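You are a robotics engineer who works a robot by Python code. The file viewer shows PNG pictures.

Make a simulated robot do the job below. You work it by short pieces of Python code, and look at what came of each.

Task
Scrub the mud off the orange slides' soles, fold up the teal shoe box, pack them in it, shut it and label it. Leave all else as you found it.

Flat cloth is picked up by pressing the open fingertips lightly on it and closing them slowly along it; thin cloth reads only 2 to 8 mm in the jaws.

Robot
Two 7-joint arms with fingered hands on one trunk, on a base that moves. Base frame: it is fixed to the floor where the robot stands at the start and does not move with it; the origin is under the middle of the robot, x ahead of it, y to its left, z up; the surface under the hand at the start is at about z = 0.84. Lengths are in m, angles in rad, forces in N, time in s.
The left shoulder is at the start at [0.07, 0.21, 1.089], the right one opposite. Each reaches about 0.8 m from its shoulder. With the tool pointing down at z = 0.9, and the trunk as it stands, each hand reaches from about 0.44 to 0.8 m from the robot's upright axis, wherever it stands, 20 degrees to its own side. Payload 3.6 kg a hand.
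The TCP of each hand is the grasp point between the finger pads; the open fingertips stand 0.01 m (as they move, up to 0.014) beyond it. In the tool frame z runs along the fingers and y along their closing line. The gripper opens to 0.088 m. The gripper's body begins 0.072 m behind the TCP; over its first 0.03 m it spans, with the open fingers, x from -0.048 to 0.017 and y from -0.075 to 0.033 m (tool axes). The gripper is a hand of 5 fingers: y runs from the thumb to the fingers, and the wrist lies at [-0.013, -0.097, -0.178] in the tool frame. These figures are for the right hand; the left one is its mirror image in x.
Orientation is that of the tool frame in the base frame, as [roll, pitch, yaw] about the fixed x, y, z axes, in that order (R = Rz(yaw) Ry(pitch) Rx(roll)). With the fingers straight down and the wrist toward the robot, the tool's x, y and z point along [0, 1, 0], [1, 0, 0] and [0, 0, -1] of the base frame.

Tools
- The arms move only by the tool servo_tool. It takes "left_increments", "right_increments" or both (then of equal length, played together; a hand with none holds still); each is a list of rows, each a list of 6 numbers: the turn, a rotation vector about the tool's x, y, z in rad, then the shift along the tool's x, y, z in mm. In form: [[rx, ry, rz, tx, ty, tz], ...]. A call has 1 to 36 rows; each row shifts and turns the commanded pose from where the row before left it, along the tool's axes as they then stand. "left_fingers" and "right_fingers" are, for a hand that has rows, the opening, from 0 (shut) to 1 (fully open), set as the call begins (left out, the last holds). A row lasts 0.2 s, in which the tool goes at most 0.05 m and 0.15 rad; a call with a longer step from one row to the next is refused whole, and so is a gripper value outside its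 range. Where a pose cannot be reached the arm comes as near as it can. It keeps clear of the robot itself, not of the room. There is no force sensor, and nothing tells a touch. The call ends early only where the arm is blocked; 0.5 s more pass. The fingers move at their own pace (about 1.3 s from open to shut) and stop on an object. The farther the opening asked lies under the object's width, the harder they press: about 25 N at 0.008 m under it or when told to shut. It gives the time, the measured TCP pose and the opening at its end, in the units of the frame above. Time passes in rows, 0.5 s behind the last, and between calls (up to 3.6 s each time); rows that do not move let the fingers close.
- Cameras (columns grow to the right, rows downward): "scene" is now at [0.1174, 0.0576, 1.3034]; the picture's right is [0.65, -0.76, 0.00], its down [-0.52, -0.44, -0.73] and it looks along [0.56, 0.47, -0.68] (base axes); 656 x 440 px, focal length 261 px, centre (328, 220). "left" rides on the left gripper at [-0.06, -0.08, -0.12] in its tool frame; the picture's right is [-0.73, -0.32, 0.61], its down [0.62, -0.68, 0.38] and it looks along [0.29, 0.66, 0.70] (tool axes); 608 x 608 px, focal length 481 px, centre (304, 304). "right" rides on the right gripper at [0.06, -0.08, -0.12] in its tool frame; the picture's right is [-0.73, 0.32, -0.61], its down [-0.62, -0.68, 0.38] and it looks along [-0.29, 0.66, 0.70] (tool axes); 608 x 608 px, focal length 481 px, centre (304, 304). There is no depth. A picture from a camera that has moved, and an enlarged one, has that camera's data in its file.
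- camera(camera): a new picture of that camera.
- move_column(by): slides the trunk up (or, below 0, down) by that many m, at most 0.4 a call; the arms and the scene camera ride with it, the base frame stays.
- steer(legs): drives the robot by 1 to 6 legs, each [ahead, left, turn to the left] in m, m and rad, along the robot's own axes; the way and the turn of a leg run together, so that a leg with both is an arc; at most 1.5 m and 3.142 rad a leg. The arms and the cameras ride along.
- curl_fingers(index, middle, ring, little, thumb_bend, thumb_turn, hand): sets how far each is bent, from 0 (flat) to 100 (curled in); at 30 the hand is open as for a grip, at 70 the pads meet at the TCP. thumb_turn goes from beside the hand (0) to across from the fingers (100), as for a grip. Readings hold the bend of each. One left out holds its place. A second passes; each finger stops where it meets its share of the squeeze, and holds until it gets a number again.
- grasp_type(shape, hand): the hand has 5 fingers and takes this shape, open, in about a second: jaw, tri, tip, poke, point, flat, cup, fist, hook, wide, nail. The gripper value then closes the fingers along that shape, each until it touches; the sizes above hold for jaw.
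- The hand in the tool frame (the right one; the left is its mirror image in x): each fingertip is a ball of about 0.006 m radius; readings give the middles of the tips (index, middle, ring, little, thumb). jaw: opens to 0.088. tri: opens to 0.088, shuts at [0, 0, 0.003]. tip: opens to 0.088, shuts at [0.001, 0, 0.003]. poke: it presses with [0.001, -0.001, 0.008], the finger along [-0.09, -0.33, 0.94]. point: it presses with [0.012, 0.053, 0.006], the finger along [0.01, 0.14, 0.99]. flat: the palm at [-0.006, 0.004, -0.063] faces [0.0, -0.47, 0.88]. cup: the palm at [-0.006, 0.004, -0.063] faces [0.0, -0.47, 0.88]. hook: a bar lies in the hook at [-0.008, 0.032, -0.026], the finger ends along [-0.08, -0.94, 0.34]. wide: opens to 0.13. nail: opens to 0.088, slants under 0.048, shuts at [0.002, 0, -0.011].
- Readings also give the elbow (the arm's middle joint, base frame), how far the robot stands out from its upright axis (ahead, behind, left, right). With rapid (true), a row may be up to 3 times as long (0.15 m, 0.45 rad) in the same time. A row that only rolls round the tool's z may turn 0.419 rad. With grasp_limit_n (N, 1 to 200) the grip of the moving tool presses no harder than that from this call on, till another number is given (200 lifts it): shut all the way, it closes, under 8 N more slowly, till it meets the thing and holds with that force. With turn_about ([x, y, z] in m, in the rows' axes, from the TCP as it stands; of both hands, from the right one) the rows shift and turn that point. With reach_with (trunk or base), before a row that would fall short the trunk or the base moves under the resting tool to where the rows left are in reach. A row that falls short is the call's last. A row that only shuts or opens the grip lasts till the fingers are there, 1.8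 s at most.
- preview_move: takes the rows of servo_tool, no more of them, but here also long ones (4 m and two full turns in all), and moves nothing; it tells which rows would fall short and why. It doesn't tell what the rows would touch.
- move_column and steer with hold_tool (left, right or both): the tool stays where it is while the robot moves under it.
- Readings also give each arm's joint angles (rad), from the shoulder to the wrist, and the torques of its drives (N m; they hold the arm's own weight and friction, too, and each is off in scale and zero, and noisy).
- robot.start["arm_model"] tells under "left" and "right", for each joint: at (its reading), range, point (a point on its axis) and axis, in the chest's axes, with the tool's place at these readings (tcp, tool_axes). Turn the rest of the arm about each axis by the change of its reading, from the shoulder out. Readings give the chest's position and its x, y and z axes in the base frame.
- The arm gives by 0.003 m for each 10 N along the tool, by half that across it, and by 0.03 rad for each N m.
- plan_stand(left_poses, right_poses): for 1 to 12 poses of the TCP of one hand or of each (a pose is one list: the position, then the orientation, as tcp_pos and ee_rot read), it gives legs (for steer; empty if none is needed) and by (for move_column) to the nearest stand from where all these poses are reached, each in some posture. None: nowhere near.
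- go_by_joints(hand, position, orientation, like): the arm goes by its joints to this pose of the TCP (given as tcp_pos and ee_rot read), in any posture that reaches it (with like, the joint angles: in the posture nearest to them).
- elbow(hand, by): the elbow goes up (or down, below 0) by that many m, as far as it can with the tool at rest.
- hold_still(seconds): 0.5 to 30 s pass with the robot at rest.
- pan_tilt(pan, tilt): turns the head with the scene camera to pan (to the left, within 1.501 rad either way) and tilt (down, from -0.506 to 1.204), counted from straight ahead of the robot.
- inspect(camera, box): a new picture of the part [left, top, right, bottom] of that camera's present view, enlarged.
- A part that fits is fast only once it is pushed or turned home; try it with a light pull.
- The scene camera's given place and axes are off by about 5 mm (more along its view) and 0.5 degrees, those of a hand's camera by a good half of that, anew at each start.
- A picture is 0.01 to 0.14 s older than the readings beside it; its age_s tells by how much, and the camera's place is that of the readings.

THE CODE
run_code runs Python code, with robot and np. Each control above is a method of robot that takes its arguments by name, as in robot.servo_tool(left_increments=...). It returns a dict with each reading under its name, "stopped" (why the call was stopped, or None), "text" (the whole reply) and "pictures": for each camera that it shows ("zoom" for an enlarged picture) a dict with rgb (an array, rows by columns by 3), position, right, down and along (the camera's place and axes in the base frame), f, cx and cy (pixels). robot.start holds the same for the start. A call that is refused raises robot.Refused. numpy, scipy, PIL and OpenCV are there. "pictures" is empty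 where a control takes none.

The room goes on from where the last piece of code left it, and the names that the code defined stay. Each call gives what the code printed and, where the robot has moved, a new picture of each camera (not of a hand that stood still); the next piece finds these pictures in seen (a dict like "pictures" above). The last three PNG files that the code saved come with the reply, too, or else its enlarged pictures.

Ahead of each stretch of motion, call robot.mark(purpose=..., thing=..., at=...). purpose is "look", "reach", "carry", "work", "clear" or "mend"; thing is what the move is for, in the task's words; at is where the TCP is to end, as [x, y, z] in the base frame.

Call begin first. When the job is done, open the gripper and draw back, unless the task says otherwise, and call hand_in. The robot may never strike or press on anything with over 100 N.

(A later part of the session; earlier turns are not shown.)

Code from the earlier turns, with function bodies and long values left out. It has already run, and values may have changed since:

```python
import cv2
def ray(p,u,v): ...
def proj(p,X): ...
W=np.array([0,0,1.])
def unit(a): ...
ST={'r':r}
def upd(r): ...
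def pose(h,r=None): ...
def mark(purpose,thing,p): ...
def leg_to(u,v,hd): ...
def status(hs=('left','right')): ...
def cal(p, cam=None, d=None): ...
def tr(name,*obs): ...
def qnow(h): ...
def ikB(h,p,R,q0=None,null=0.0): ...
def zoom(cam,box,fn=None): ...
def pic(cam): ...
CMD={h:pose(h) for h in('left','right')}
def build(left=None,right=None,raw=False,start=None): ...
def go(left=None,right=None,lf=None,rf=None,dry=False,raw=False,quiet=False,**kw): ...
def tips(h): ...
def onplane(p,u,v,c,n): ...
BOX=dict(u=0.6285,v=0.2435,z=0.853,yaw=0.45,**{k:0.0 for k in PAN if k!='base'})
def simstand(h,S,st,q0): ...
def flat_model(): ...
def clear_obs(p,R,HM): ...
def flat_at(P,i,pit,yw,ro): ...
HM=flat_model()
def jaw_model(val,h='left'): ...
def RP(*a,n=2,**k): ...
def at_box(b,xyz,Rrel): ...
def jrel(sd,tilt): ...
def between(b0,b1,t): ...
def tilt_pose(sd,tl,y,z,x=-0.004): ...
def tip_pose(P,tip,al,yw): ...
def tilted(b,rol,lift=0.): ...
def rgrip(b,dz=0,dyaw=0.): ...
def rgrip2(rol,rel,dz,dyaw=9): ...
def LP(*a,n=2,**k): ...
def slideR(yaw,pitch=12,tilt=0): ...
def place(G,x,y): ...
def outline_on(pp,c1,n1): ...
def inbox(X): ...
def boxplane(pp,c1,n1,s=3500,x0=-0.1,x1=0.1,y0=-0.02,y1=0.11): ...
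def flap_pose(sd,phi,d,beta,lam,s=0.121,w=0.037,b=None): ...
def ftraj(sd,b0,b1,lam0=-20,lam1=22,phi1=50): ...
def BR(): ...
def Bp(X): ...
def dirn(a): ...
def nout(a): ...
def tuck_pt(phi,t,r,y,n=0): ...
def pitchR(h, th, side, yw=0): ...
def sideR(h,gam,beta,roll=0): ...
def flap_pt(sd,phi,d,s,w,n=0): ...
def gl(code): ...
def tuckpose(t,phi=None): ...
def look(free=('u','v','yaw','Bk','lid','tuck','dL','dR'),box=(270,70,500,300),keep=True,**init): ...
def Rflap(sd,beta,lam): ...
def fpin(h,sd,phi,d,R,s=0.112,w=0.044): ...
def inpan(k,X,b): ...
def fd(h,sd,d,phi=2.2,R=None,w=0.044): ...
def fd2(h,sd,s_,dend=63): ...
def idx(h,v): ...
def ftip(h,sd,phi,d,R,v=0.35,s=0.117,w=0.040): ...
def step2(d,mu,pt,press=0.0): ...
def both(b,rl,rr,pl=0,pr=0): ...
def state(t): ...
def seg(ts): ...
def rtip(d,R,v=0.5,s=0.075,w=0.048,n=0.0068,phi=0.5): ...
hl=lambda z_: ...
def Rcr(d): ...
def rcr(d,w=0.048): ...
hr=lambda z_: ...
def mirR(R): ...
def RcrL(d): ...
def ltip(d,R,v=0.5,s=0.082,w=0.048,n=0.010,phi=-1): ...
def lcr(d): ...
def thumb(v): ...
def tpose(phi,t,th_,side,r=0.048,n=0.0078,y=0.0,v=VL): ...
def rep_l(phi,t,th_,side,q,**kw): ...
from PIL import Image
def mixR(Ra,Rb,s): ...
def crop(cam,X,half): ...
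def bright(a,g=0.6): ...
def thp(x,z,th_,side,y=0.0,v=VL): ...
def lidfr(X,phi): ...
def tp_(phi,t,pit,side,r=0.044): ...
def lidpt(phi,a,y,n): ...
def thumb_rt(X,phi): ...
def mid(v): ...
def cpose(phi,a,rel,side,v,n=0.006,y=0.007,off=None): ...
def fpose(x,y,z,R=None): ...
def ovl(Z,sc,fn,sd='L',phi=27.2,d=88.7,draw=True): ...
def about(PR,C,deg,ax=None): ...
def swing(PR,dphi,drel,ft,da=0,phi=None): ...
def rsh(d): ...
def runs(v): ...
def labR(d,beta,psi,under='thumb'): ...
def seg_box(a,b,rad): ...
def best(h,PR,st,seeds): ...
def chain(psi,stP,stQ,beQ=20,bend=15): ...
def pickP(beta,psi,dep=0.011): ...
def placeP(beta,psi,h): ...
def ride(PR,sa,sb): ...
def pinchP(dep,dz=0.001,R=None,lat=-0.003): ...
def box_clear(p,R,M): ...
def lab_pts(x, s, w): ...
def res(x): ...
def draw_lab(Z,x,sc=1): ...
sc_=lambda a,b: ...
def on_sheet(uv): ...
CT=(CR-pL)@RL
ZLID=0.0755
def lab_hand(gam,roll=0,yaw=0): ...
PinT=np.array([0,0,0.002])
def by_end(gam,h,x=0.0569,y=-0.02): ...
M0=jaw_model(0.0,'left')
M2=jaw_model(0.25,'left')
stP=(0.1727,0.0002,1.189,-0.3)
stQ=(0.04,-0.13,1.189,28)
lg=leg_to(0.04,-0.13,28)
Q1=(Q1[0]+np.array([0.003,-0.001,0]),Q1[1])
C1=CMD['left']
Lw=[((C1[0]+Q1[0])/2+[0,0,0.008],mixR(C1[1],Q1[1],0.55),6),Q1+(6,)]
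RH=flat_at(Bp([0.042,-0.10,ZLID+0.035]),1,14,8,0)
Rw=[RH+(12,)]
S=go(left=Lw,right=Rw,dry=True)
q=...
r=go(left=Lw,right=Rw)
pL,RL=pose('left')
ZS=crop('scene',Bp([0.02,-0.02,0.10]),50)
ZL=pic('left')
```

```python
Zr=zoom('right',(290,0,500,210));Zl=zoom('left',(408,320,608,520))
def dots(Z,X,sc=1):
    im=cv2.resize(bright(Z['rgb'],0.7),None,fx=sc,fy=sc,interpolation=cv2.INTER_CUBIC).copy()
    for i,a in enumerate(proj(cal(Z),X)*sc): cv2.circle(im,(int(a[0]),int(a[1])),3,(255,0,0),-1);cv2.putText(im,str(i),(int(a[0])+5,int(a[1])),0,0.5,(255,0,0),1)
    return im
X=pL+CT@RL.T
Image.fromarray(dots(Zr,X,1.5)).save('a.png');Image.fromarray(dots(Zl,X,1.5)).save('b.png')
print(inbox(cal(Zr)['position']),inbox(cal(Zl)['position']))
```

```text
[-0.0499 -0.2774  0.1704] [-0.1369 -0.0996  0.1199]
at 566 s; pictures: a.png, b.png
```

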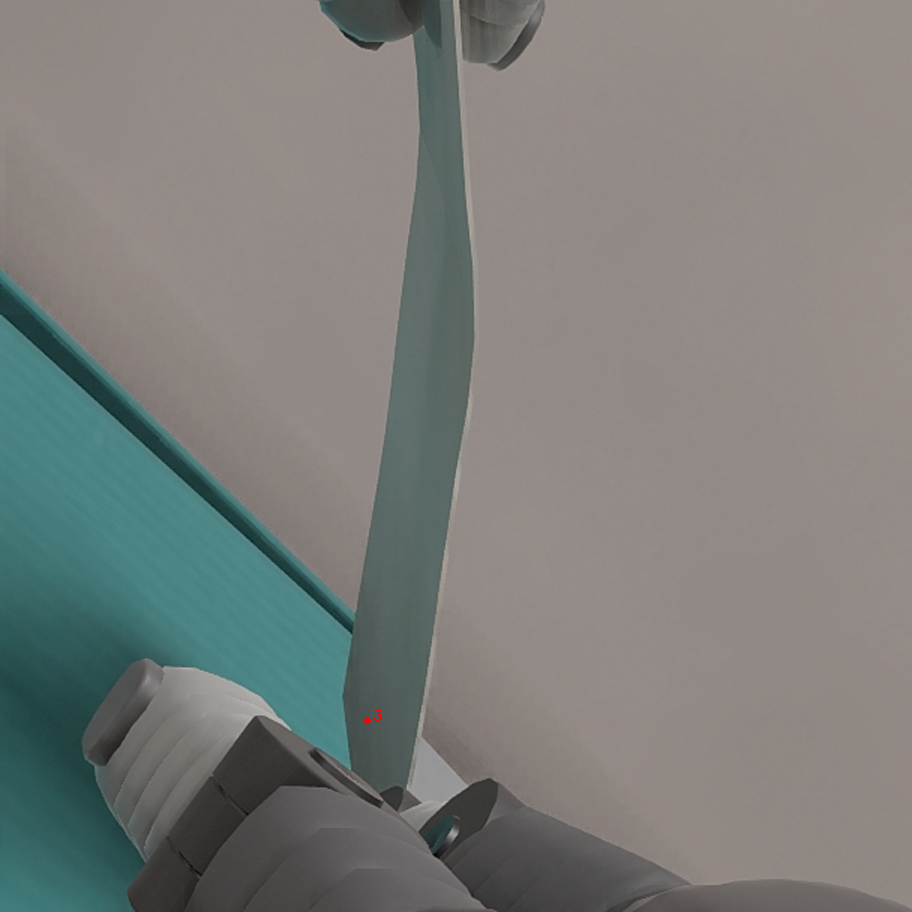

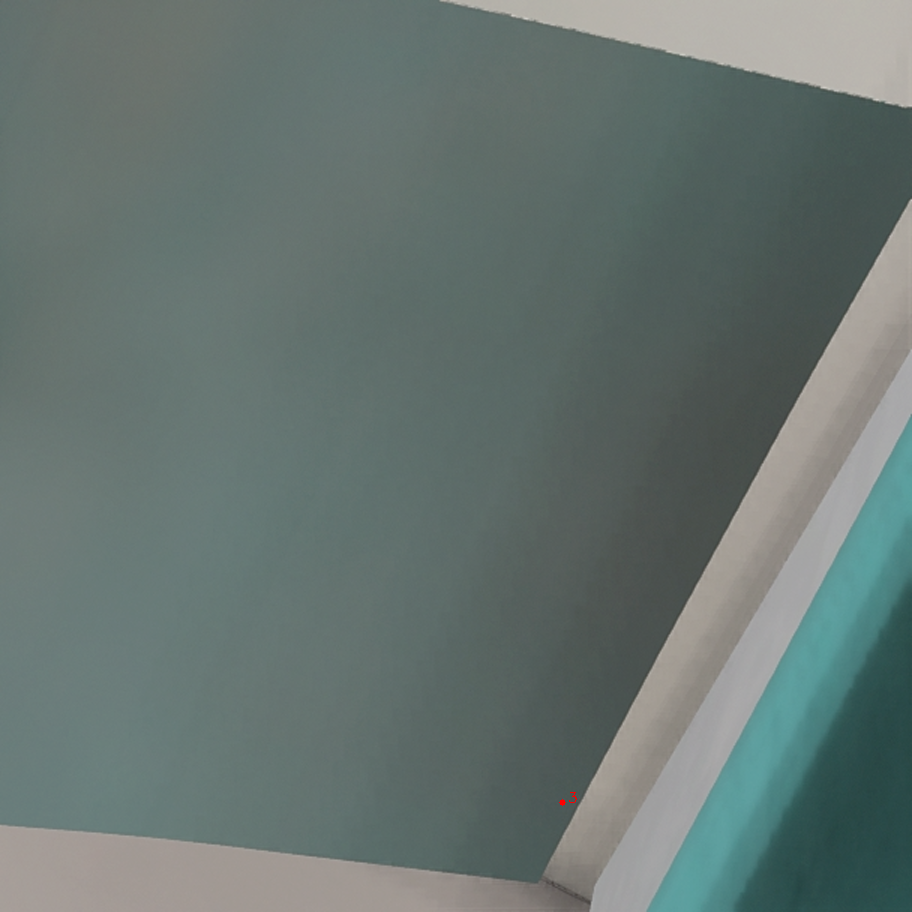

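```python
def isect(a,b,c,d):
    a,b,c,d=map(lambda p:np.r_[p,1.],(a,b,c,d));x=np.cross(np.cross(a,b),np.cross(c,d));return x[:2]/x[2]
FE=tr('FE',(Zr,343/1.5,695/1.5),(Zl,540/1.5,882/1.5))
def ray_on_line(Z,uv,Z2,a,b):
    o,d=ray(cal(Z),*uv);o2,d1=ray(cal(Z2),*a);_,d2=ray(cal(Z2),*b);n=np.cross(d1,d2);return o+d*((o2-o)@n)/(d@n)
ne=isect((440,0),(910,108),(540,882),(911,198))/1.5
NE=ray_on_line(Zl,ne,Zr,(449/1.5,540/1.5),(413/1.5,785/1.5))
o,d=ray(cal(Zl),*ne);bq=(o-FE)@d;tt=-bq-np.sqrt(bq**2-((o-FE)@(o-FE)-0.0757**2));NE2=o+tt*d;NE3=o+(-2*bq-tt)*d
print(inbox(FE).round(4),inbox(NE).round(4),np.linalg.norm(NE-FE),inbox(NE2).round(4),inbox(NE3).round(4))
FTb=tr('FTab',(ZL,254,506),(ZS,514/2,293/2))
o,d=ray(cal(ZL),321,288);ts=np.linspace(0.08,0.2,1200);Xs=o+ts[:,None]*d;i=(abs(np.linalg.norm(Xs-FTb,axis=1)-0.0752)+abs(np.linalg.norm(Xs-NE,axis=1)-0.1125)).argmin();NTb=Xs[i]
print(inbox(FTb).round(4),inbox(NTb).round(4),np.linalg.norm(NTb-FTb),np.linalg.norm(NTb-NE),np.linalg.norm(FTb-FE))
```

```text
FE [0.6168 0.161  0.9406] [0.0004 0.0004]
[0.0546 0.0209 0.0881] [ 0.059  -0.0548  0.0865] 0.07583401007757537 [ 0.0599 -0.0546  0.0864] [ 0.0815 -0.0496  0.0827]
FTab [0.5406 0.1409 1.0227] [0.0004 0.0004]
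[-0.024   0.0158  0.1702] [-0.0152 -0.0582  0.171 ] 0.07455605271663727 0.11251486138707886 0.11372301946297053
at 566 s; pictures: none, as the robot has not moved
```

```python
CR=np.array([NTb,FTb,NE,FE]);CT=(CR-pL)@RL
ax=unit((NE+FE-NTb-FTb)/2);wv=unit(FE-NE);wm=unit(wv-ax*(wv@ax));Rlab=np.stack([ax,wm,np.cross(ax,wm)],1);RlT=RL.T@Rlab
EndT=(CT[2]+CT[3])/2;TabT=(CT[0]+CT[1])/2
print('pinch in label',((PinT-TabT)@RlT).round(4),'gamma',np.degrees(np.arcsin(-ax[2])))
offL=pL-CMD['left'][0]
def elastica(h,th0,L=0.100):
    s=(np.arange(200)+.5)/200;best_=None
    for t1 in np.linspace(0,th0+5,400):
        th=np.radians(th0+(t1-th0)*(1-(1-s)**2));hh=np.sin(th).mean()*L
        if best_ is None or abs(hh-h)<best_[0]: best_=(abs(hh-h),np.cos(th).mean()*L)
    return best_[1]
GAM=46;Rq=lab_hand(GAM);P14=TabT+(EndT-TabT)*0.014/0.1135
def lay(h,gam=GAM):
    R=lab_hand(gam);return Bp([0.0569-elastica(h,gam-3,0.0995),-0.02,ZLID+h])-R@P14-offL,R
t0=by_end(GAM,0.001);t0=(t0[0]-offL,t0[1]);print(inbox(t0[0]+offL+t0[1]@P14).round(4))
Lw=[(t0[0]+W*0.006,t0[1],2),t0+(2,),lay(0.058)+(2,),lay(0.042,45)+(2,),lay(0.027,44)+(3,)]
S=build(Lw,None);q=qnow('left')
for p,R in S['left']:
    q,e,J=ikB('left',p,R,q);print(round(e,4),q.round(2),inbox(p+offL+R@P14).round(4),box_clear(p+offL,R,M0),box_clear(p+offL,R,M2),clear_obs(p+offL,R,M0)['mat'])
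```

```text
pinch in label [ 0.0108  0.0004 -0.0001] gamma 47.40907623007868
[-0.012  -0.02    0.1478]
0.0 [ 0.73  0.31 -1.24  1.87 -0.86 -1.14  0.89] [-0.0111 -0.0203  0.1576] (0.058, 37) (0.058, 37) 0.092
0.0 [ 0.73  0.33 -1.25  1.87 -0.88 -1.12  0.93] [-0.012  -0.02    0.1538] (0.058, 37) (0.057, 30) 0.088
0.0 [ 0.72  0.33 -1.25  1.86 -0.89 -1.11  0.94] [-0.012  -0.02    0.1511] (0.057, 37) (0.054, 30) 0.085
0.0 [ 0.72  0.33 -1.25  1.86 -0.9  -1.11  0.94] [-0.012  -0.02    0.1478] (0.056, 32) (0.051, 30) 0.082
0.0001 [ 0.71  0.34 -1.26  1.86 -0.92 -1.11  0.96] [-0.0166 -0.02    0.1415] (0.05, 32) (0.045, 30) 0.077
0.0002 [ 0.68  0.35 -1.27  1.87 -0.95 -1.12  0.97] [-0.0237 -0.02    0.1335] (0.042, 32) (0.037, 30) 0.072
0.0 [ 0.67  0.35 -1.28  1.87 -0.98 -1.12  1.  ] [-0.0287 -0.02    0.1252] (0.033, 32) (0.028, 30) 0.065
0.0 [ 0.65  0.36 -1.29  1.85 -1.02 -1.12  1.03] [-0.0323 -0.02    0.1175] (0.025, 32) (0.02, 30) 0.059
0.0002 [ 0.64  0.36 -1.3   1.84 -1.05 -1.12  1.06] [-0.0345 -0.02    0.1111] (0.018, 32) (0.014, 30) 0.054
0.0002 [ 0.63  0.36 -1.31  1.83 -1.08 -1.12  1.08] [-0.0361 -0.02    0.1056] (0.012, 32) (0.008, 30) 0.05
0.0 [ 0.63  0.36 -1.31  1.82 -1.09 -1.12  1.09] [-0.0369 -0.02    0.1025] (0.009, 32) (0.005, 30) 0.048
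at 566 s; pictures: none, as the robot has not moved
```

```python
mark('carry','label',Lw[-1][0])
r=go(left=Lw)
pL,RL=pose('left');print(inbox(pL+RL@P14).round(4))
ZS=crop('scene',Bp([0.0,-0.02,0.08]),45);Zr=zoom('right',(150,0,450,300));Zl=zoom('left',(228,228,608,608))
TG=np.array([Bp([x,y,ZLID]) for x,y in[(-0.057,-0.058),(-0.057,0.018),(0.057,-0.058),(0.057,0.018)]])
Image.fromarray(dots(ZS,TG,1.8)).save('a.png');Image.fromarray(np.hstack([dots(Zr,TG,1.1),dots(Zl,TG,1.1)])).save('b.png')
```

```text
left t 569.1 at [0.532  0.1014 0.9584] dev mm [-1.  -2.2 -1.1] deg [-0.1  0.2  0.1] open 0.0016 q [0.621, 0.351, -1.319, 1.82, -1.096, -1.129, 1.086] el [0.13 0.24 0.95] tq [6.52, -0.44, 3.81, 6.41, -0.47, 0.01, 0.06]
[-0.036  -0.021   0.1031]
at 569 s; pictures: scene, left, a.png, b.png
```

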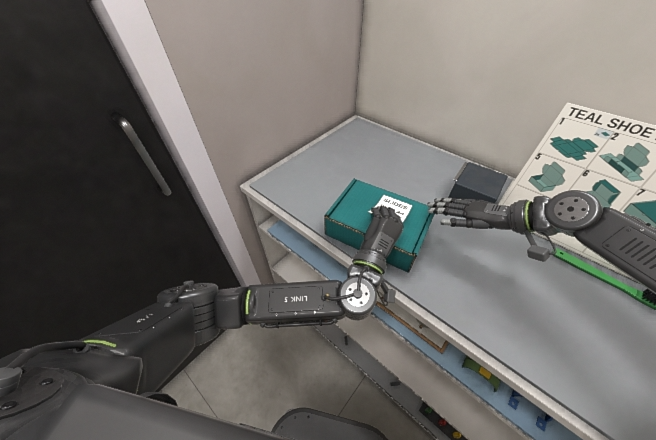

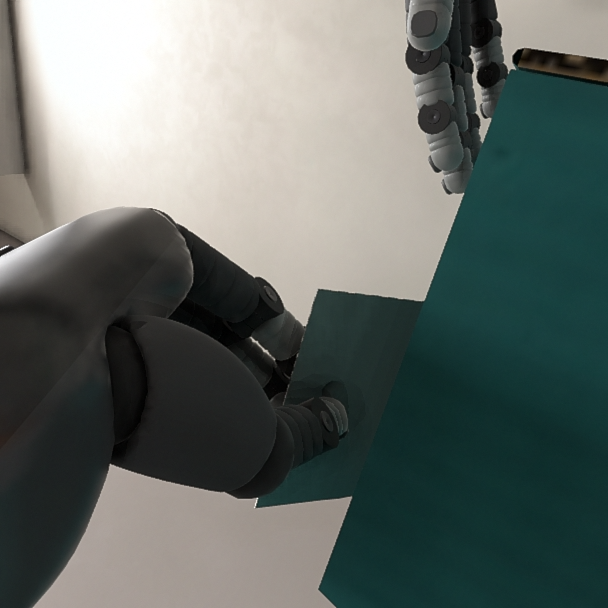

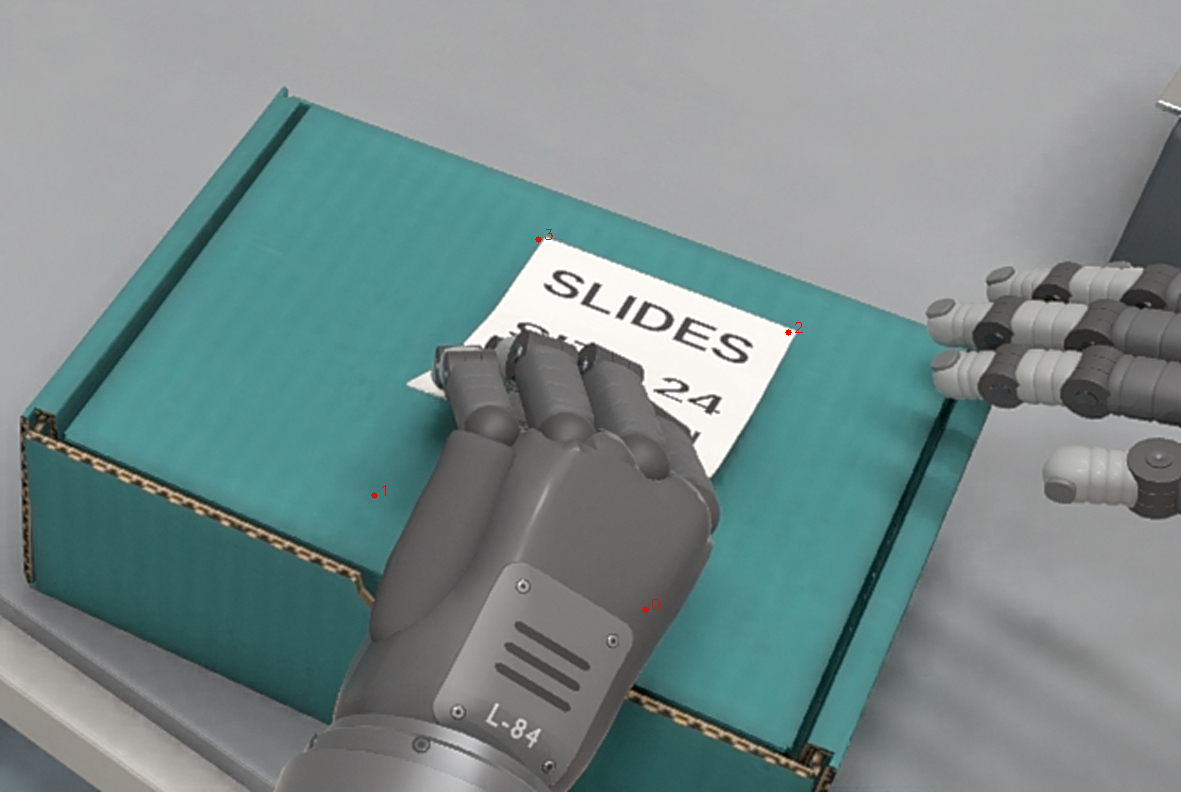

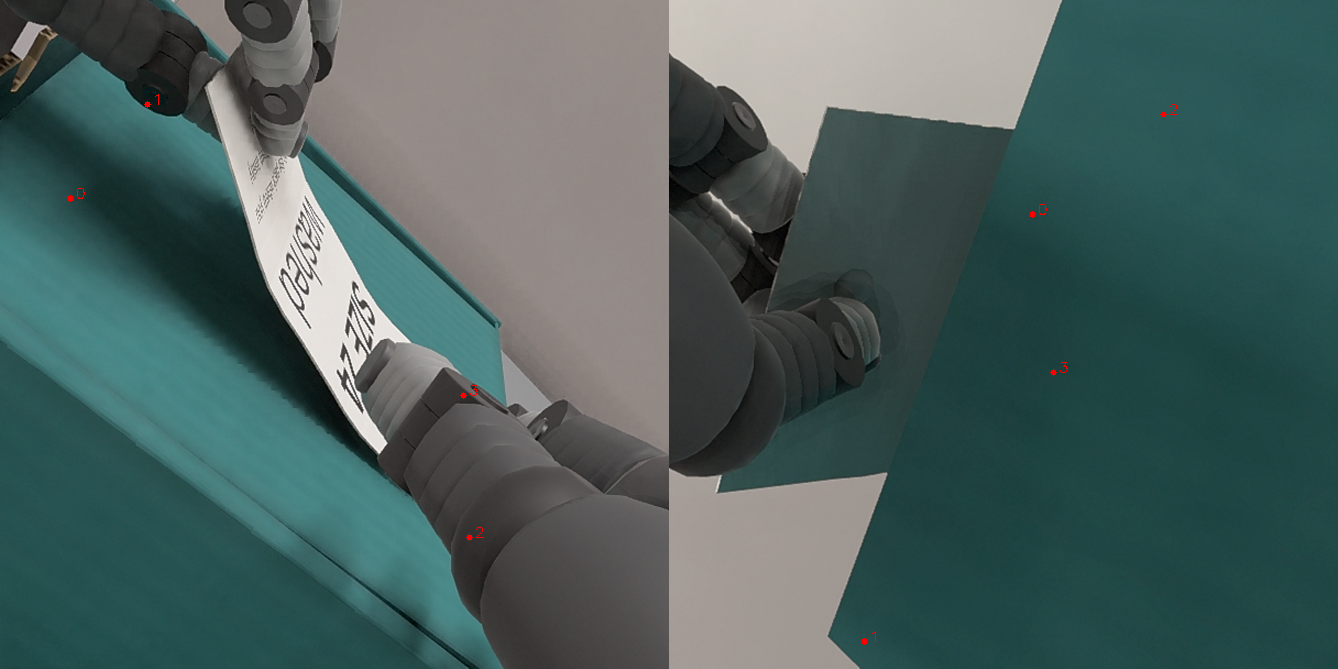

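```python
FT=np.array(ST['r']['right_fingertips']);HMf=flat_model();offR=pose('right')[0]-CMD['right'][0]
def fl(x,y,h,pit=12,yw=6,ro=0):
    p,R=flat_at(Bp([x,y,ZLID+0.0062+h]),1,pit,yw,ro);return p-offR,R
Rw=[fl(0.040,-0.042,0.014)+(3,),fl(0.039,-0.030,0.002)+(2,),fl(0.039,-0.030,-0.002)+(2,)]
S=build(None,Rw);Xl=pL+M0[:,:3]@RL.T
for p2,R2 in S['right']:
    Xr=p2+offR+HMf[:,:3]@R2.T;d=(np.linalg.norm(Xr[:,None]-Xl[None],axis=2)-HMf[:,3][:,None]-M0[:,3][None]).min()
    print('hands %.3f'%d,box_clear(p2+offR,R2,HMf),{k:v for k,v in clear_obs(p2,R2,HMf).items() if v<0.04 and k!='label'})
print(inbox(p2+offR+FT@R2.T).round(4))
assert d>0.01
mark('work','label',Rw[-1][0])
r=go(right=Rw)
print(inbox(tips('right')).round(4))
ZS=crop('scene',Bp([0.0,-0.02,0.08]),45);Image.fromarray(dots(ZS,TG,1.8)).save('a.png')
```

```text
hands 0.066 (0.023, 11) {}
hands 0.053 (0.018, 11) {}
hands 0.043 (0.012, 11) {}
hands 0.038 (0.005, 11) {}
hands 0.038 (0.0, 11) {}
hands 0.039 (-0.002, 11) {}
hands 0.040 (-0.004, 11) {}
[[ 0.019  -0.0364  0.0803]
 [ 0.039  -0.03    0.0797]
 [ 0.0557 -0.04    0.0814]
 [ 0.0728 -0.0634  0.0822]
 [-0.0086 -0.0708  0.0908]]
right t 571.1 at [0.6073 0.0246 0.8921] dev mm [-0.1  0.5 -2.1] deg [-0.  -0.2  0.1] open 0.0 q [1.101, 0.817, -1.34, 1.485, 1.929, -0.677, -0.876] el [ 0.49 -0.37  1.09] tq [11.63, 2.25, 5.15, 1.98, 0.38, 0.33, 0.0]
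[[ 0.0163 -0.0387  0.0822]
 [ 0.0364 -0.0303  0.0819]
 [ 0.053  -0.0413  0.082 ]
 [ 0.0701 -0.0646  0.0829]
 [-0.0113 -0.0722  0.0913]]
at 571 s; pictures: scene, right, a.png
```

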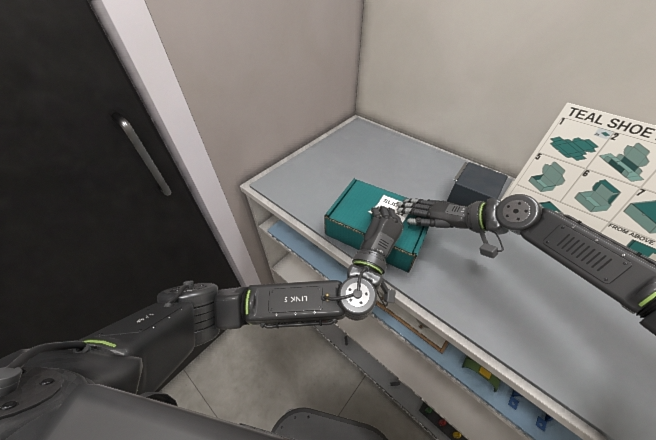

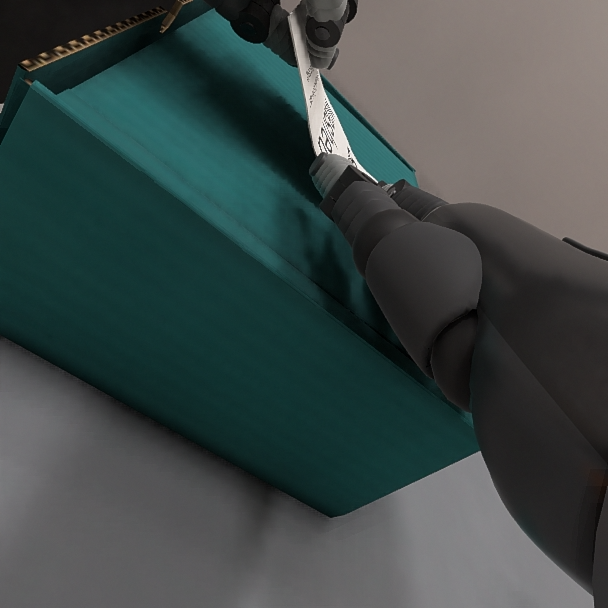

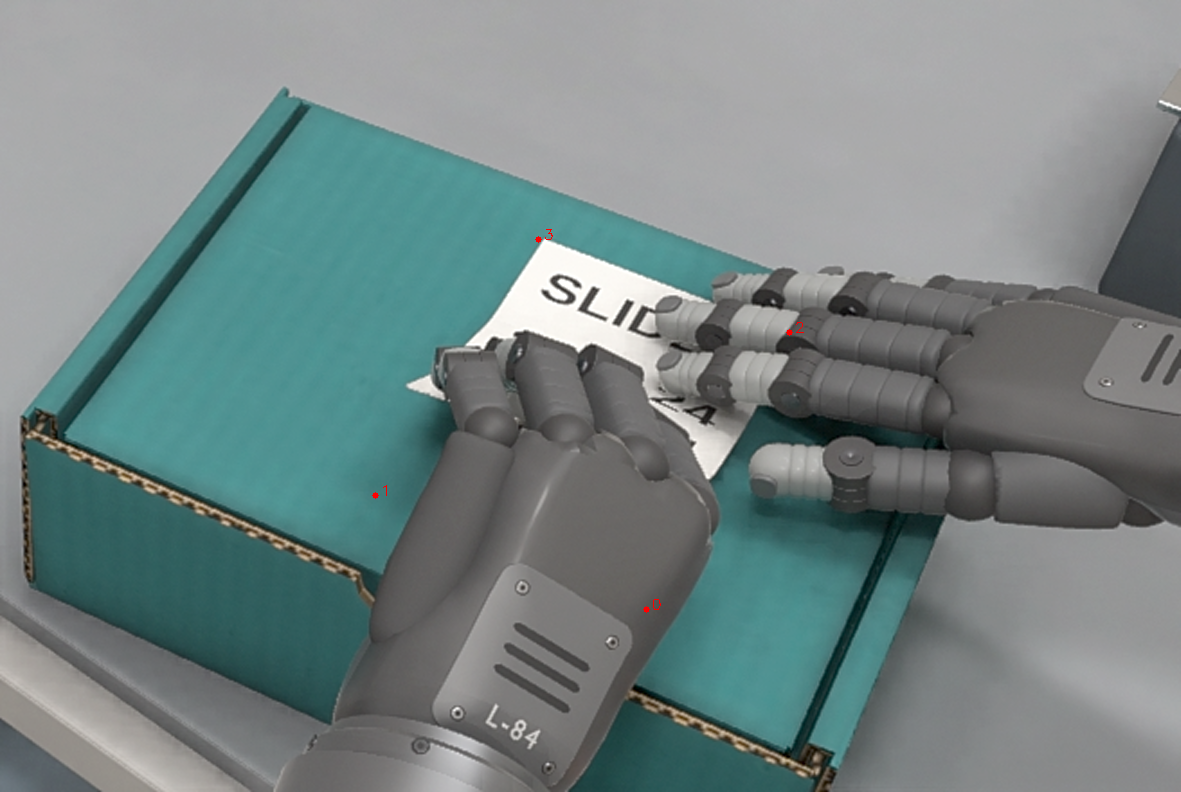

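```python
C1=CMD['left'];dl=lambda d:(C1[0]+BR()@np.array(d),C1[1])
Lw=[dl([0,0,0.002])+(2,),dl([-0.022,0,0.004])+(3,),dl([-0.06,0.01,0.012])+(3,),dl([-0.085,0.045,0.03])+(2,)]
Rw=[(CMD['right'][0]-W*0.0012,CMD['right'][1],1)]
S=build(Lw,None);q=qnow('left');M2=jaw_model(0.22,'left')
for p,R in S['left']:
    q,e,J=ikB('left',p,R,q);print(round(e,4),q.round(2),J[3].round(2),box_clear(p+offL,R,M2),clear_obs(p+offL,R,M2)['mat'])
mark('clear','label',Lw[-1][0])
r=go(left=Lw,right=Rw,lf=0.22)
ZS=crop('scene',Bp([0.0,-0.02,0.08]),45);Zr=zoom('right',(150,0,450,300))
Image.fromarray(dots(ZS,TG,1.8)).save('a.png');Image.fromarray(dots(Zr,TG,1.4)).save('b.png')
```

```text
0.0 [ 0.63  0.36 -1.32  1.81 -1.1  -1.12  1.1 ] [0.13 0.24 0.95] (0.006, 30) 0.048
0.0 [ 0.63  0.36 -1.32  1.82 -1.09 -1.12  1.09] [0.13 0.24 0.95] (0.008, 30) 0.049
0.0 [ 0.62  0.36 -1.32  1.83 -1.09 -1.13  1.09] [0.13 0.24 0.95] (0.008, 30) 0.052
0.0001 [ 0.61  0.37 -1.32  1.86 -1.1  -1.14  1.07] [0.12 0.24 0.95] (0.009, 30) 0.058
0.0001 [ 0.6   0.39 -1.33  1.9  -1.11 -1.16  1.06] [0.11 0.24 0.95] (0.01, 30) 0.066
0.0001 [ 0.58  0.41 -1.33  1.94 -1.11 -1.17  1.05] [0.11 0.25 0.95] (0.013, 29) 0.076
0.0002 [ 0.56  0.44 -1.34  1.99 -1.12 -1.19  1.03] [0.1  0.25 0.95] (0.017, 29) 0.089
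0.0 [ 0.55  0.48 -1.34  2.05 -1.13 -1.2   1.02] [0.09 0.26 0.95] (0.028, 29) 0.096
0.0 [ 0.54  0.55 -1.33  2.14 -1.11 -1.21  1.01] [0.07 0.27 0.96] (0.045, 29) 0.107
0.0 [ 0.53  0.63 -1.32  2.2  -1.09 -1.2   1.01] [0.06 0.29 0.96] (0.058, 29) 0.118
left t 573.8 at [0.439  0.131  0.9865] dev mm [-2.  -0.4 -3. ] deg [-0.3  0.3 -0. ] open 0.0183 q [0.468, 0.606, -1.267, 2.208, -1.112, -1.166, 0.979] el [0.05 0.27 0.96] tq [4.66, 1.82, 3.73, 6.27, -0.51, -0.01, 0.04]
right t 573.8 at [0.6072 0.0246 0.8927] dev mm [-0.2  0.4 -0.3] deg [-0.  -0.2  0.1] open 0.0 q [1.098, 0.813, -1.339, 1.48, 1.93, -0.677, -0.881] el [ 0.49 -0.37  1.09] tq [11.92, 2.18, 5.04, 1.87, 0.34, 0.37, 0.03]
at 574 s; pictures: scene, left, a.png, b.png
```

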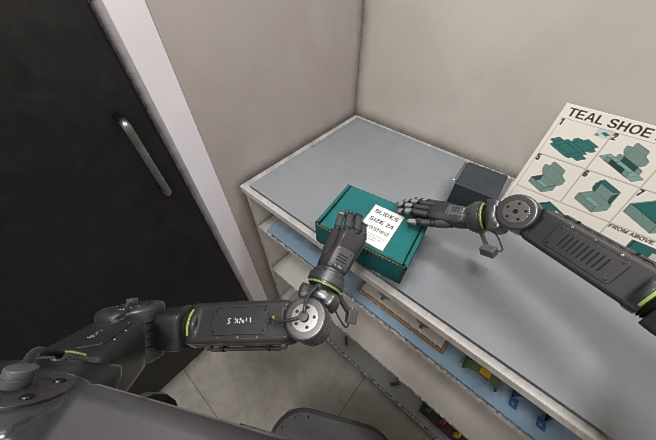

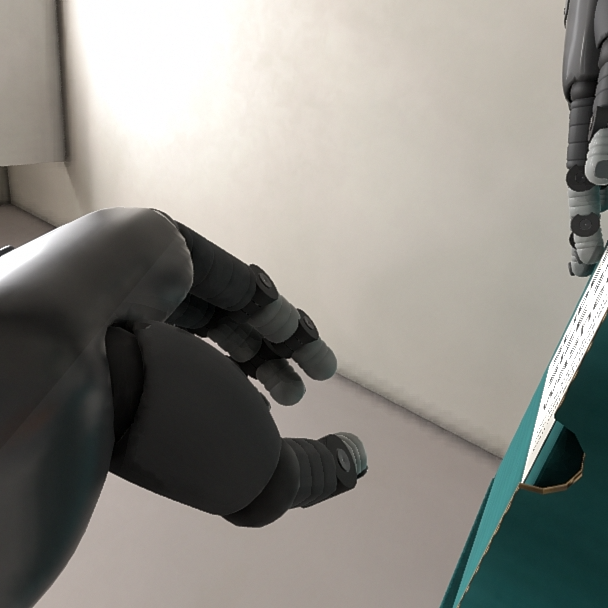

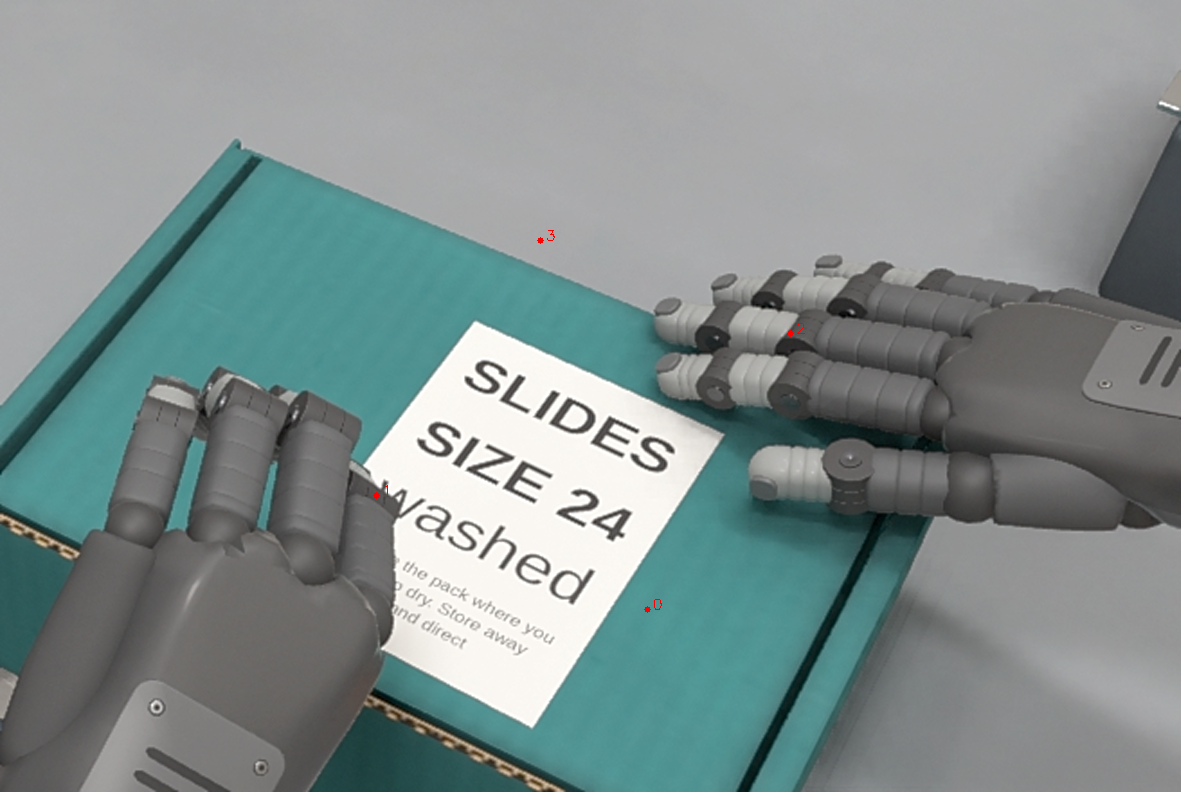

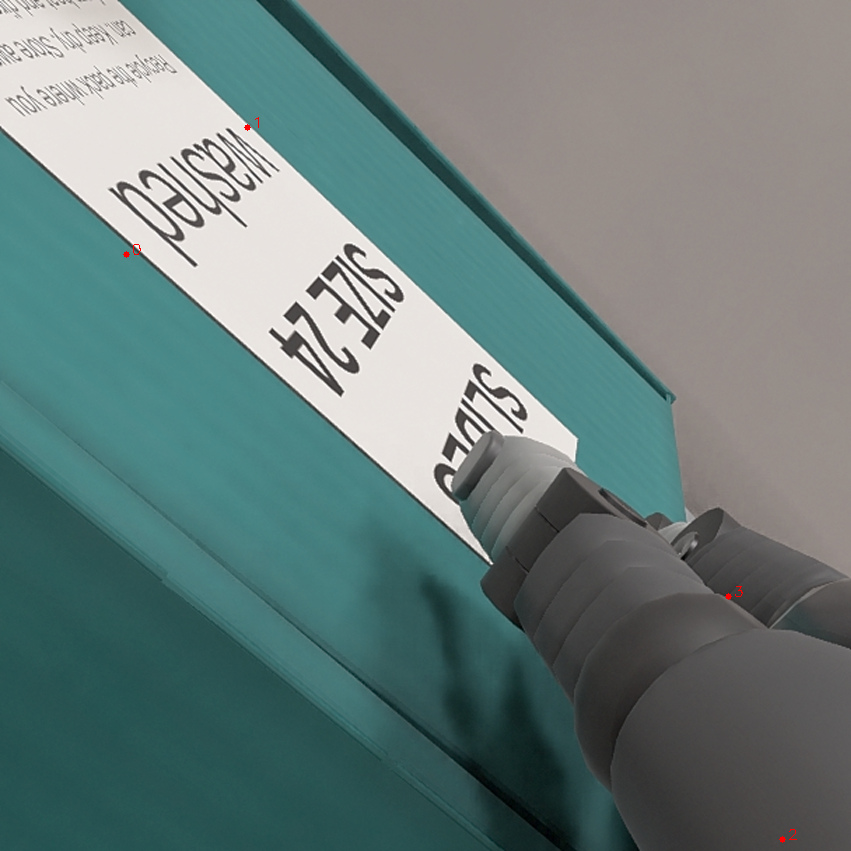

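```python
print(inbox(tips('right')).round(4))
V1,b_=look(free=('u','v','yaw','F'),box=(290,160,470,300),keep=False,u=0.527,v=0.128,yaw=6)
```

```text
[[ 0.0162 -0.0388  0.0828]
 [ 0.0363 -0.031   0.0808]
 [ 0.0529 -0.0413  0.0826]
 [ 0.0701 -0.0643  0.0883]
 [-0.0114 -0.0723  0.0919]]
fit {'u': (np.float64(0.5341), 0.1), 'v': (np.float64(0.1288), 0.1), 'yaw': (np.float64(9.0), 0.1), 'F': (np.float64(84.6), 0.2)}
at 574 s; pictures: a.png, b.png
```

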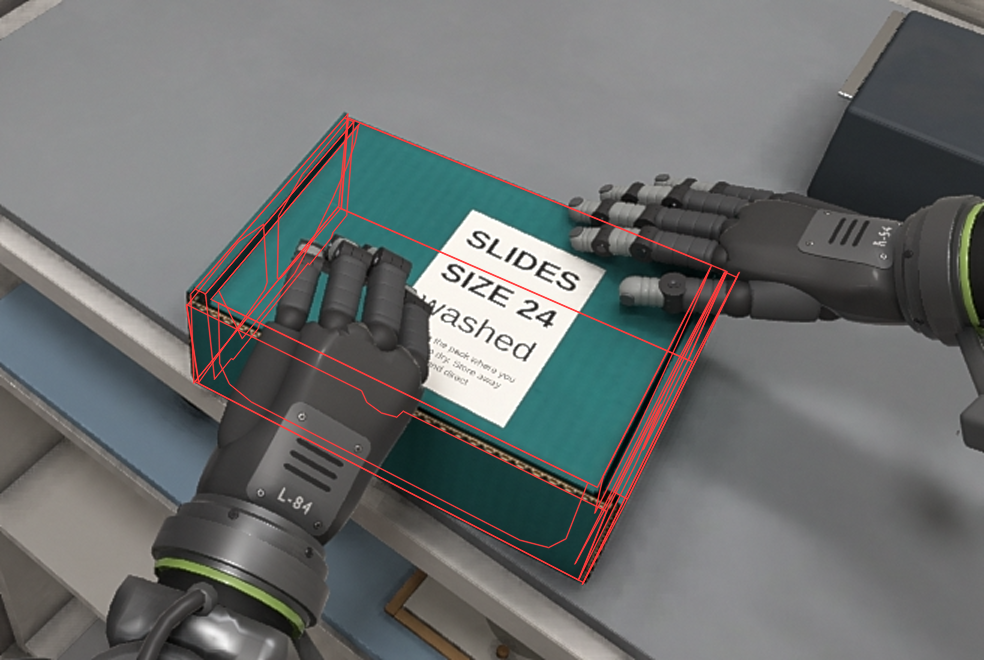

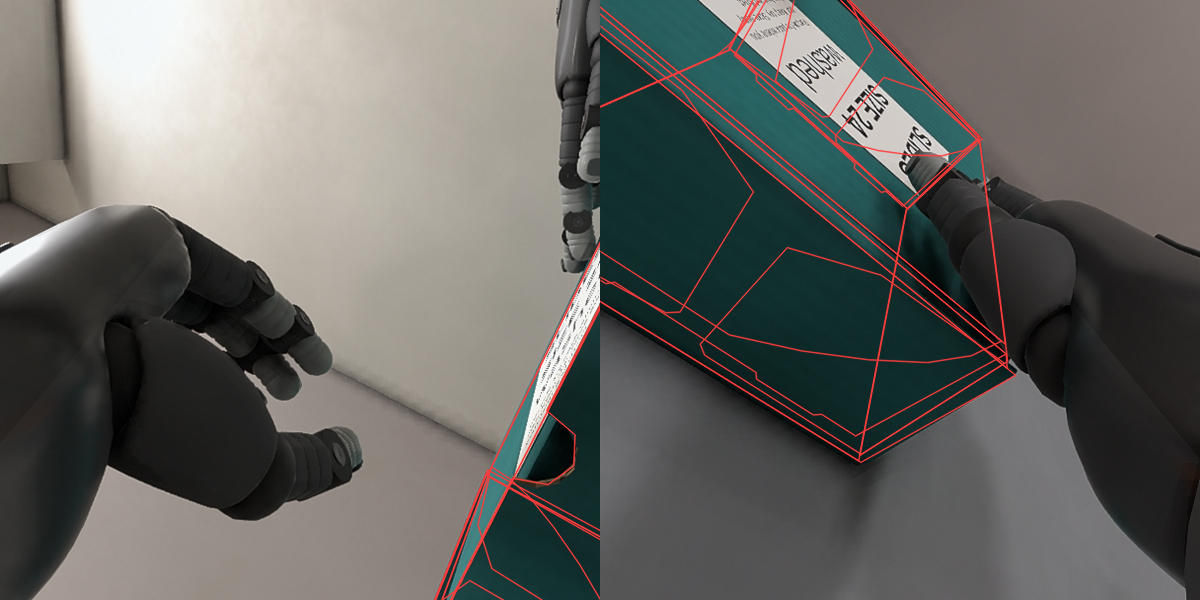

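```python
BOX.update(b_)
Zt=zoom('scene',(305,175,440,275));Zc=cal(Zt)
def lidview(Zc,z=ZLID,s=4000):
    xs=0.095-(np.arange(int(0.19*s))+.5)/s;ys=0.13-(np.arange(int(0.26*s))+.5)/s
    X=np.array([BOX['u'],BOX['v'],BOX['z']])+np.stack([np.repeat(xs[:,None],len(ys),1),np.repeat(ys[None],len(xs),0),np.full((len(xs),len(ys)),z)],-1)@BR().T
    uv=proj(Zc,X).astype(np.float32);im=cv2.remap(np.ascontiguousarray(Zc['rgb']),uv[...,0]-.5,uv[...,1]-.5,cv2.INTER_CUBIC)
    px=lambda x,y:(int((0.13-y)*s),int((0.095-x)*s))
    cv2.rectangle(im,px(0.057,0.018),px(-0.057,-0.058),(255,0,0),1);cv2.rectangle(im,px(0.0805,0.1145),px(-0.0805,-0.1145),(255,255,0),1);return im
Image.fromarray(lidview(Zc)).save('a.png')
print(inbox(tips('right')).round(4),inbox(tips('left')).round(3))
for c in [(-0.0805,0.1145),(-0.0805,-0.1145)]: print(Bp([*c,0]).round(3))
Zl=zoom('left',(428,220,608,520));Image.fromarray(bright(Zl['rgb'],0.8)).save('b.png')
Zr=zoom('right',(80,0,380,220));Image.fromarray(cv2.resize(Zr['rgb'],None,fx=1.5,fy=1.5)).save('c.png')
```

```text
[[ 0.0505 -0.0421  0.0828]
 [ 0.0703 -0.0336  0.0808]
 [ 0.0873 -0.0433  0.0826]
 [ 0.1054 -0.0656  0.0883]
 [ 0.0242 -0.0766  0.0919]] [[-0.081  0.009  0.142]
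 [-0.086  0.022  0.15 ]
 [-0.092  0.032  0.157]
 [-0.101  0.037  0.169]
 [-0.099  0.023  0.121]]
[0.437 0.229 0.852]
[0.472 0.003 0.852]
at 574 s; pictures: a.png, b.png, c.png
```

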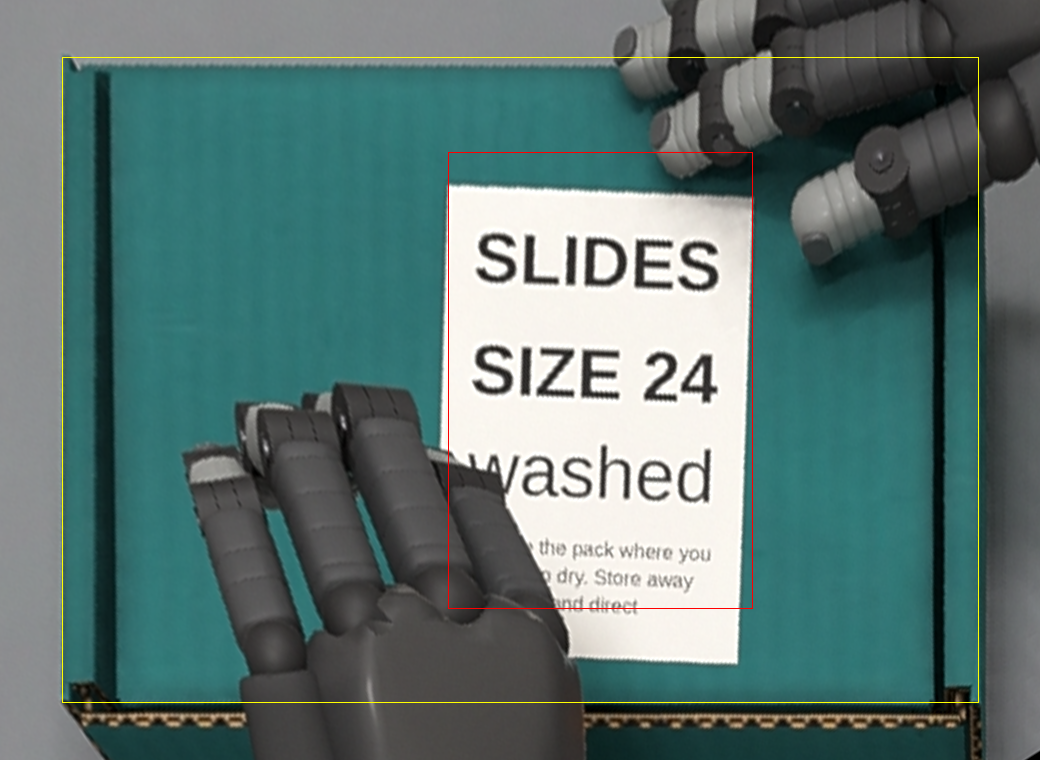

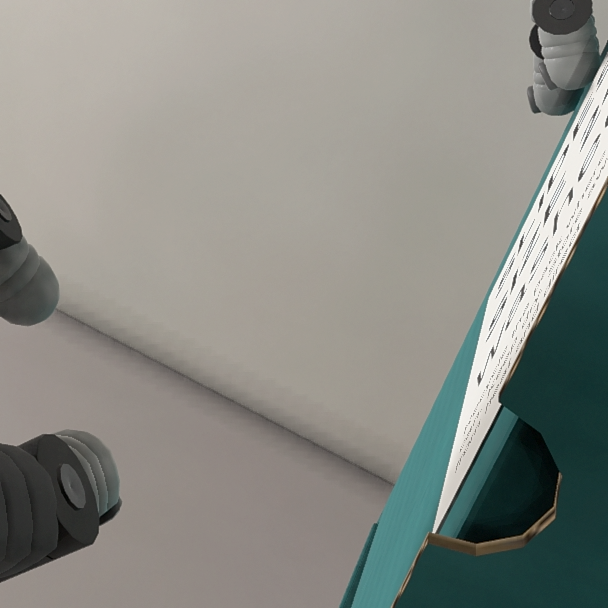

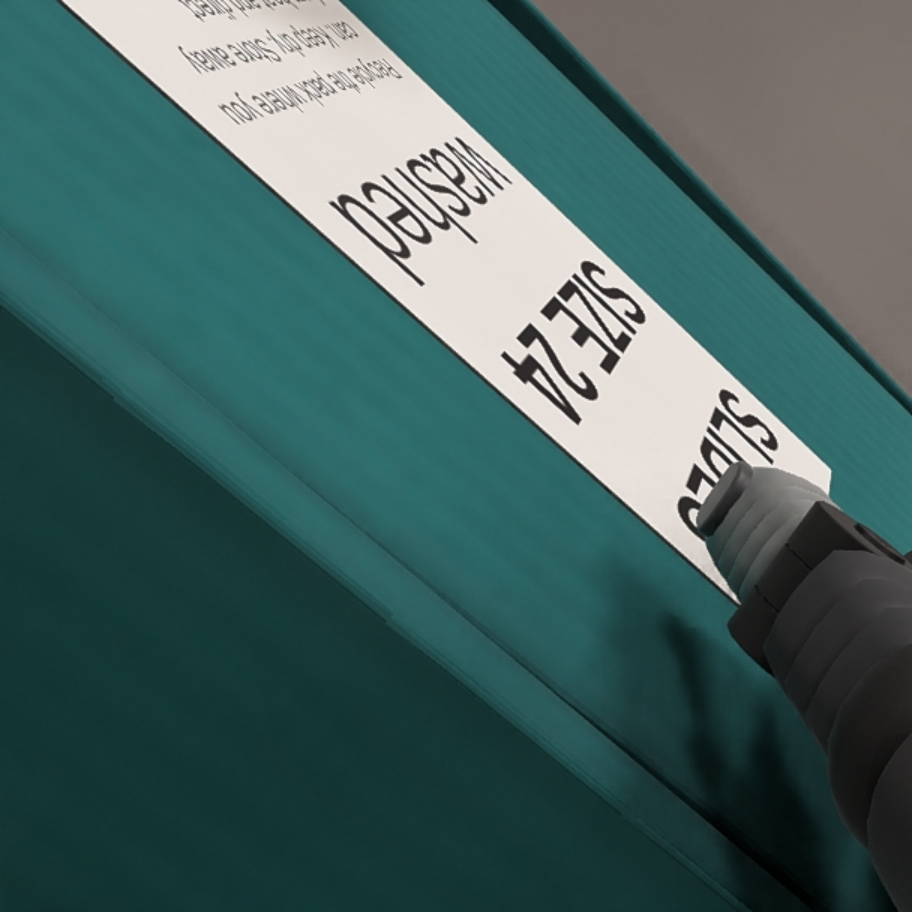

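```python
Z1=zoom('right',(100,0,200,100));Z2=zoom('right',(240,110,340,210));Z3=zoom('left',(508,400,608,500))
Image.fromarray(np.hstack([Z1['rgb'],Z2['rgb']])).save('a.png')
P=cal(pic('scene'));uv=proj(P,np.array([Bp([-0.065,-0.055,0.074])]))[0];Z4=zoom('scene',(int(uv[0])-18,int(uv[1])-14,int(uv[0])+18,int(uv[1])+14))
Image.fromarray(np.hstack([bright(Z3['rgb'],0.8),cv2.resize(Z4['rgb'],(906,608))])).save('b.png')
```

```text
at 574 s; pictures: a.png, b.png
```

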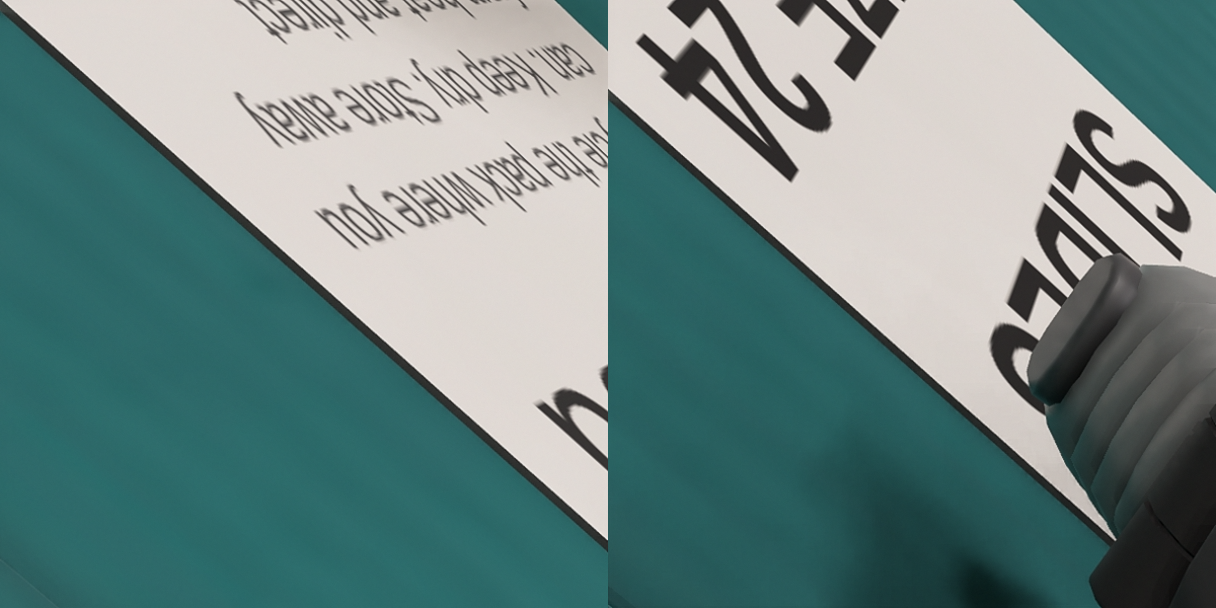

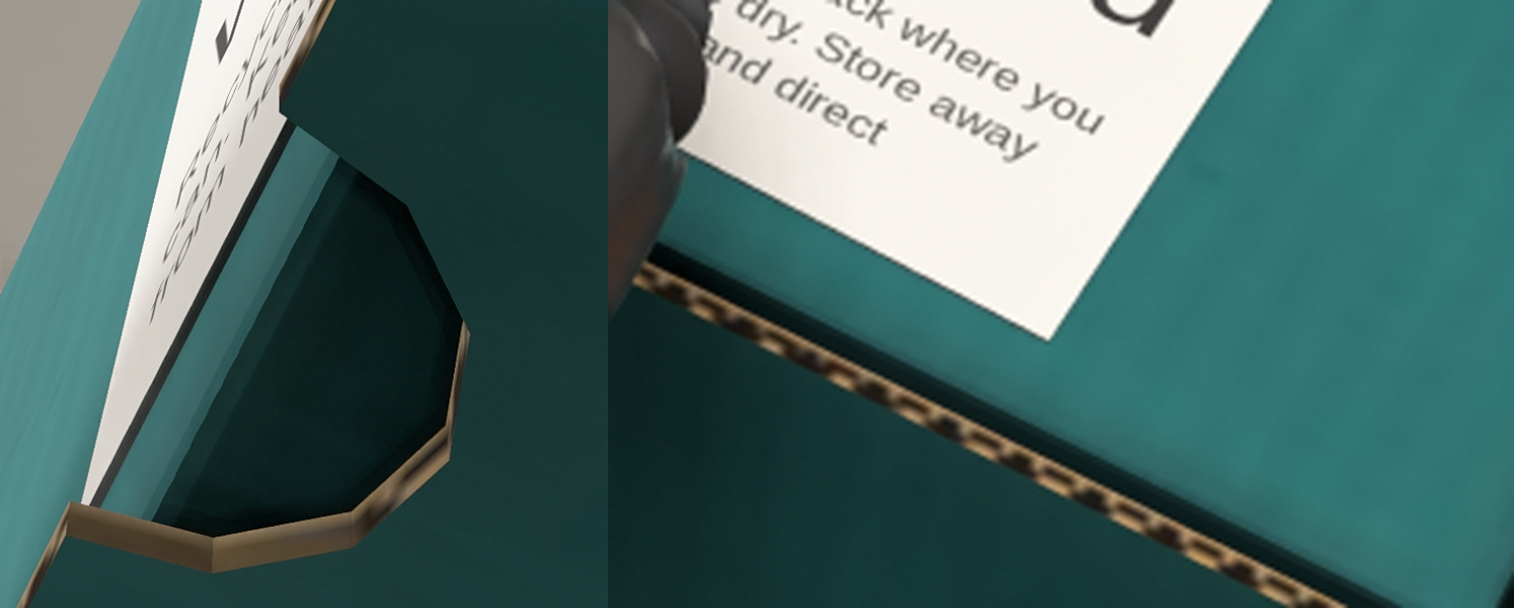

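```python
Zt=zoom('scene',(340,185,440,265));Image.fromarray(cv2.resize(Zt['rgb'],None,fx=2,fy=2,interpolation=cv2.INTER_CUBIC)).save('a.png')
Zq=zoom('right',(0,0,500,608));Image.fromarray(cv2.resize(bright(Zq['rgb'],0.8),None,fx=1.5,fy=1.5,interpolation=cv2.INTER_CUBIC)).save('b.png')
k4=656/906
a=tr('label front-left',(Z3,84,503),(Zt,0,0)) if False else None
nt=onplane(Z4,(1048-608)*k4,341*k4,Bp([0,0,0.0735]),W);print('front right corner',inbox(nt).round(4))
for nm,uv in[('lid front edge',(1000,412)),('wall top',(1000,452))]:
    for z in(0.0725,0.0745): print(nm,z,inbox(onplane(Z4,(uv[0]-608)*k4,uv[1]*k4,Bp([0,0,z]),W)).round(4))
```

```text
front right corner [-0.0695 -0.054   0.0735]
lid front edge 0.0725 [-0.0792 -0.0534  0.0725]
lid front edge 0.0745 [-0.0805 -0.0537  0.0745]
wall top 0.0725 [-0.0835 -0.0553  0.0725]
wall top 0.0745 [-0.0848 -0.0556  0.0745]
at 574 s; pictures: a.png, b.png
```

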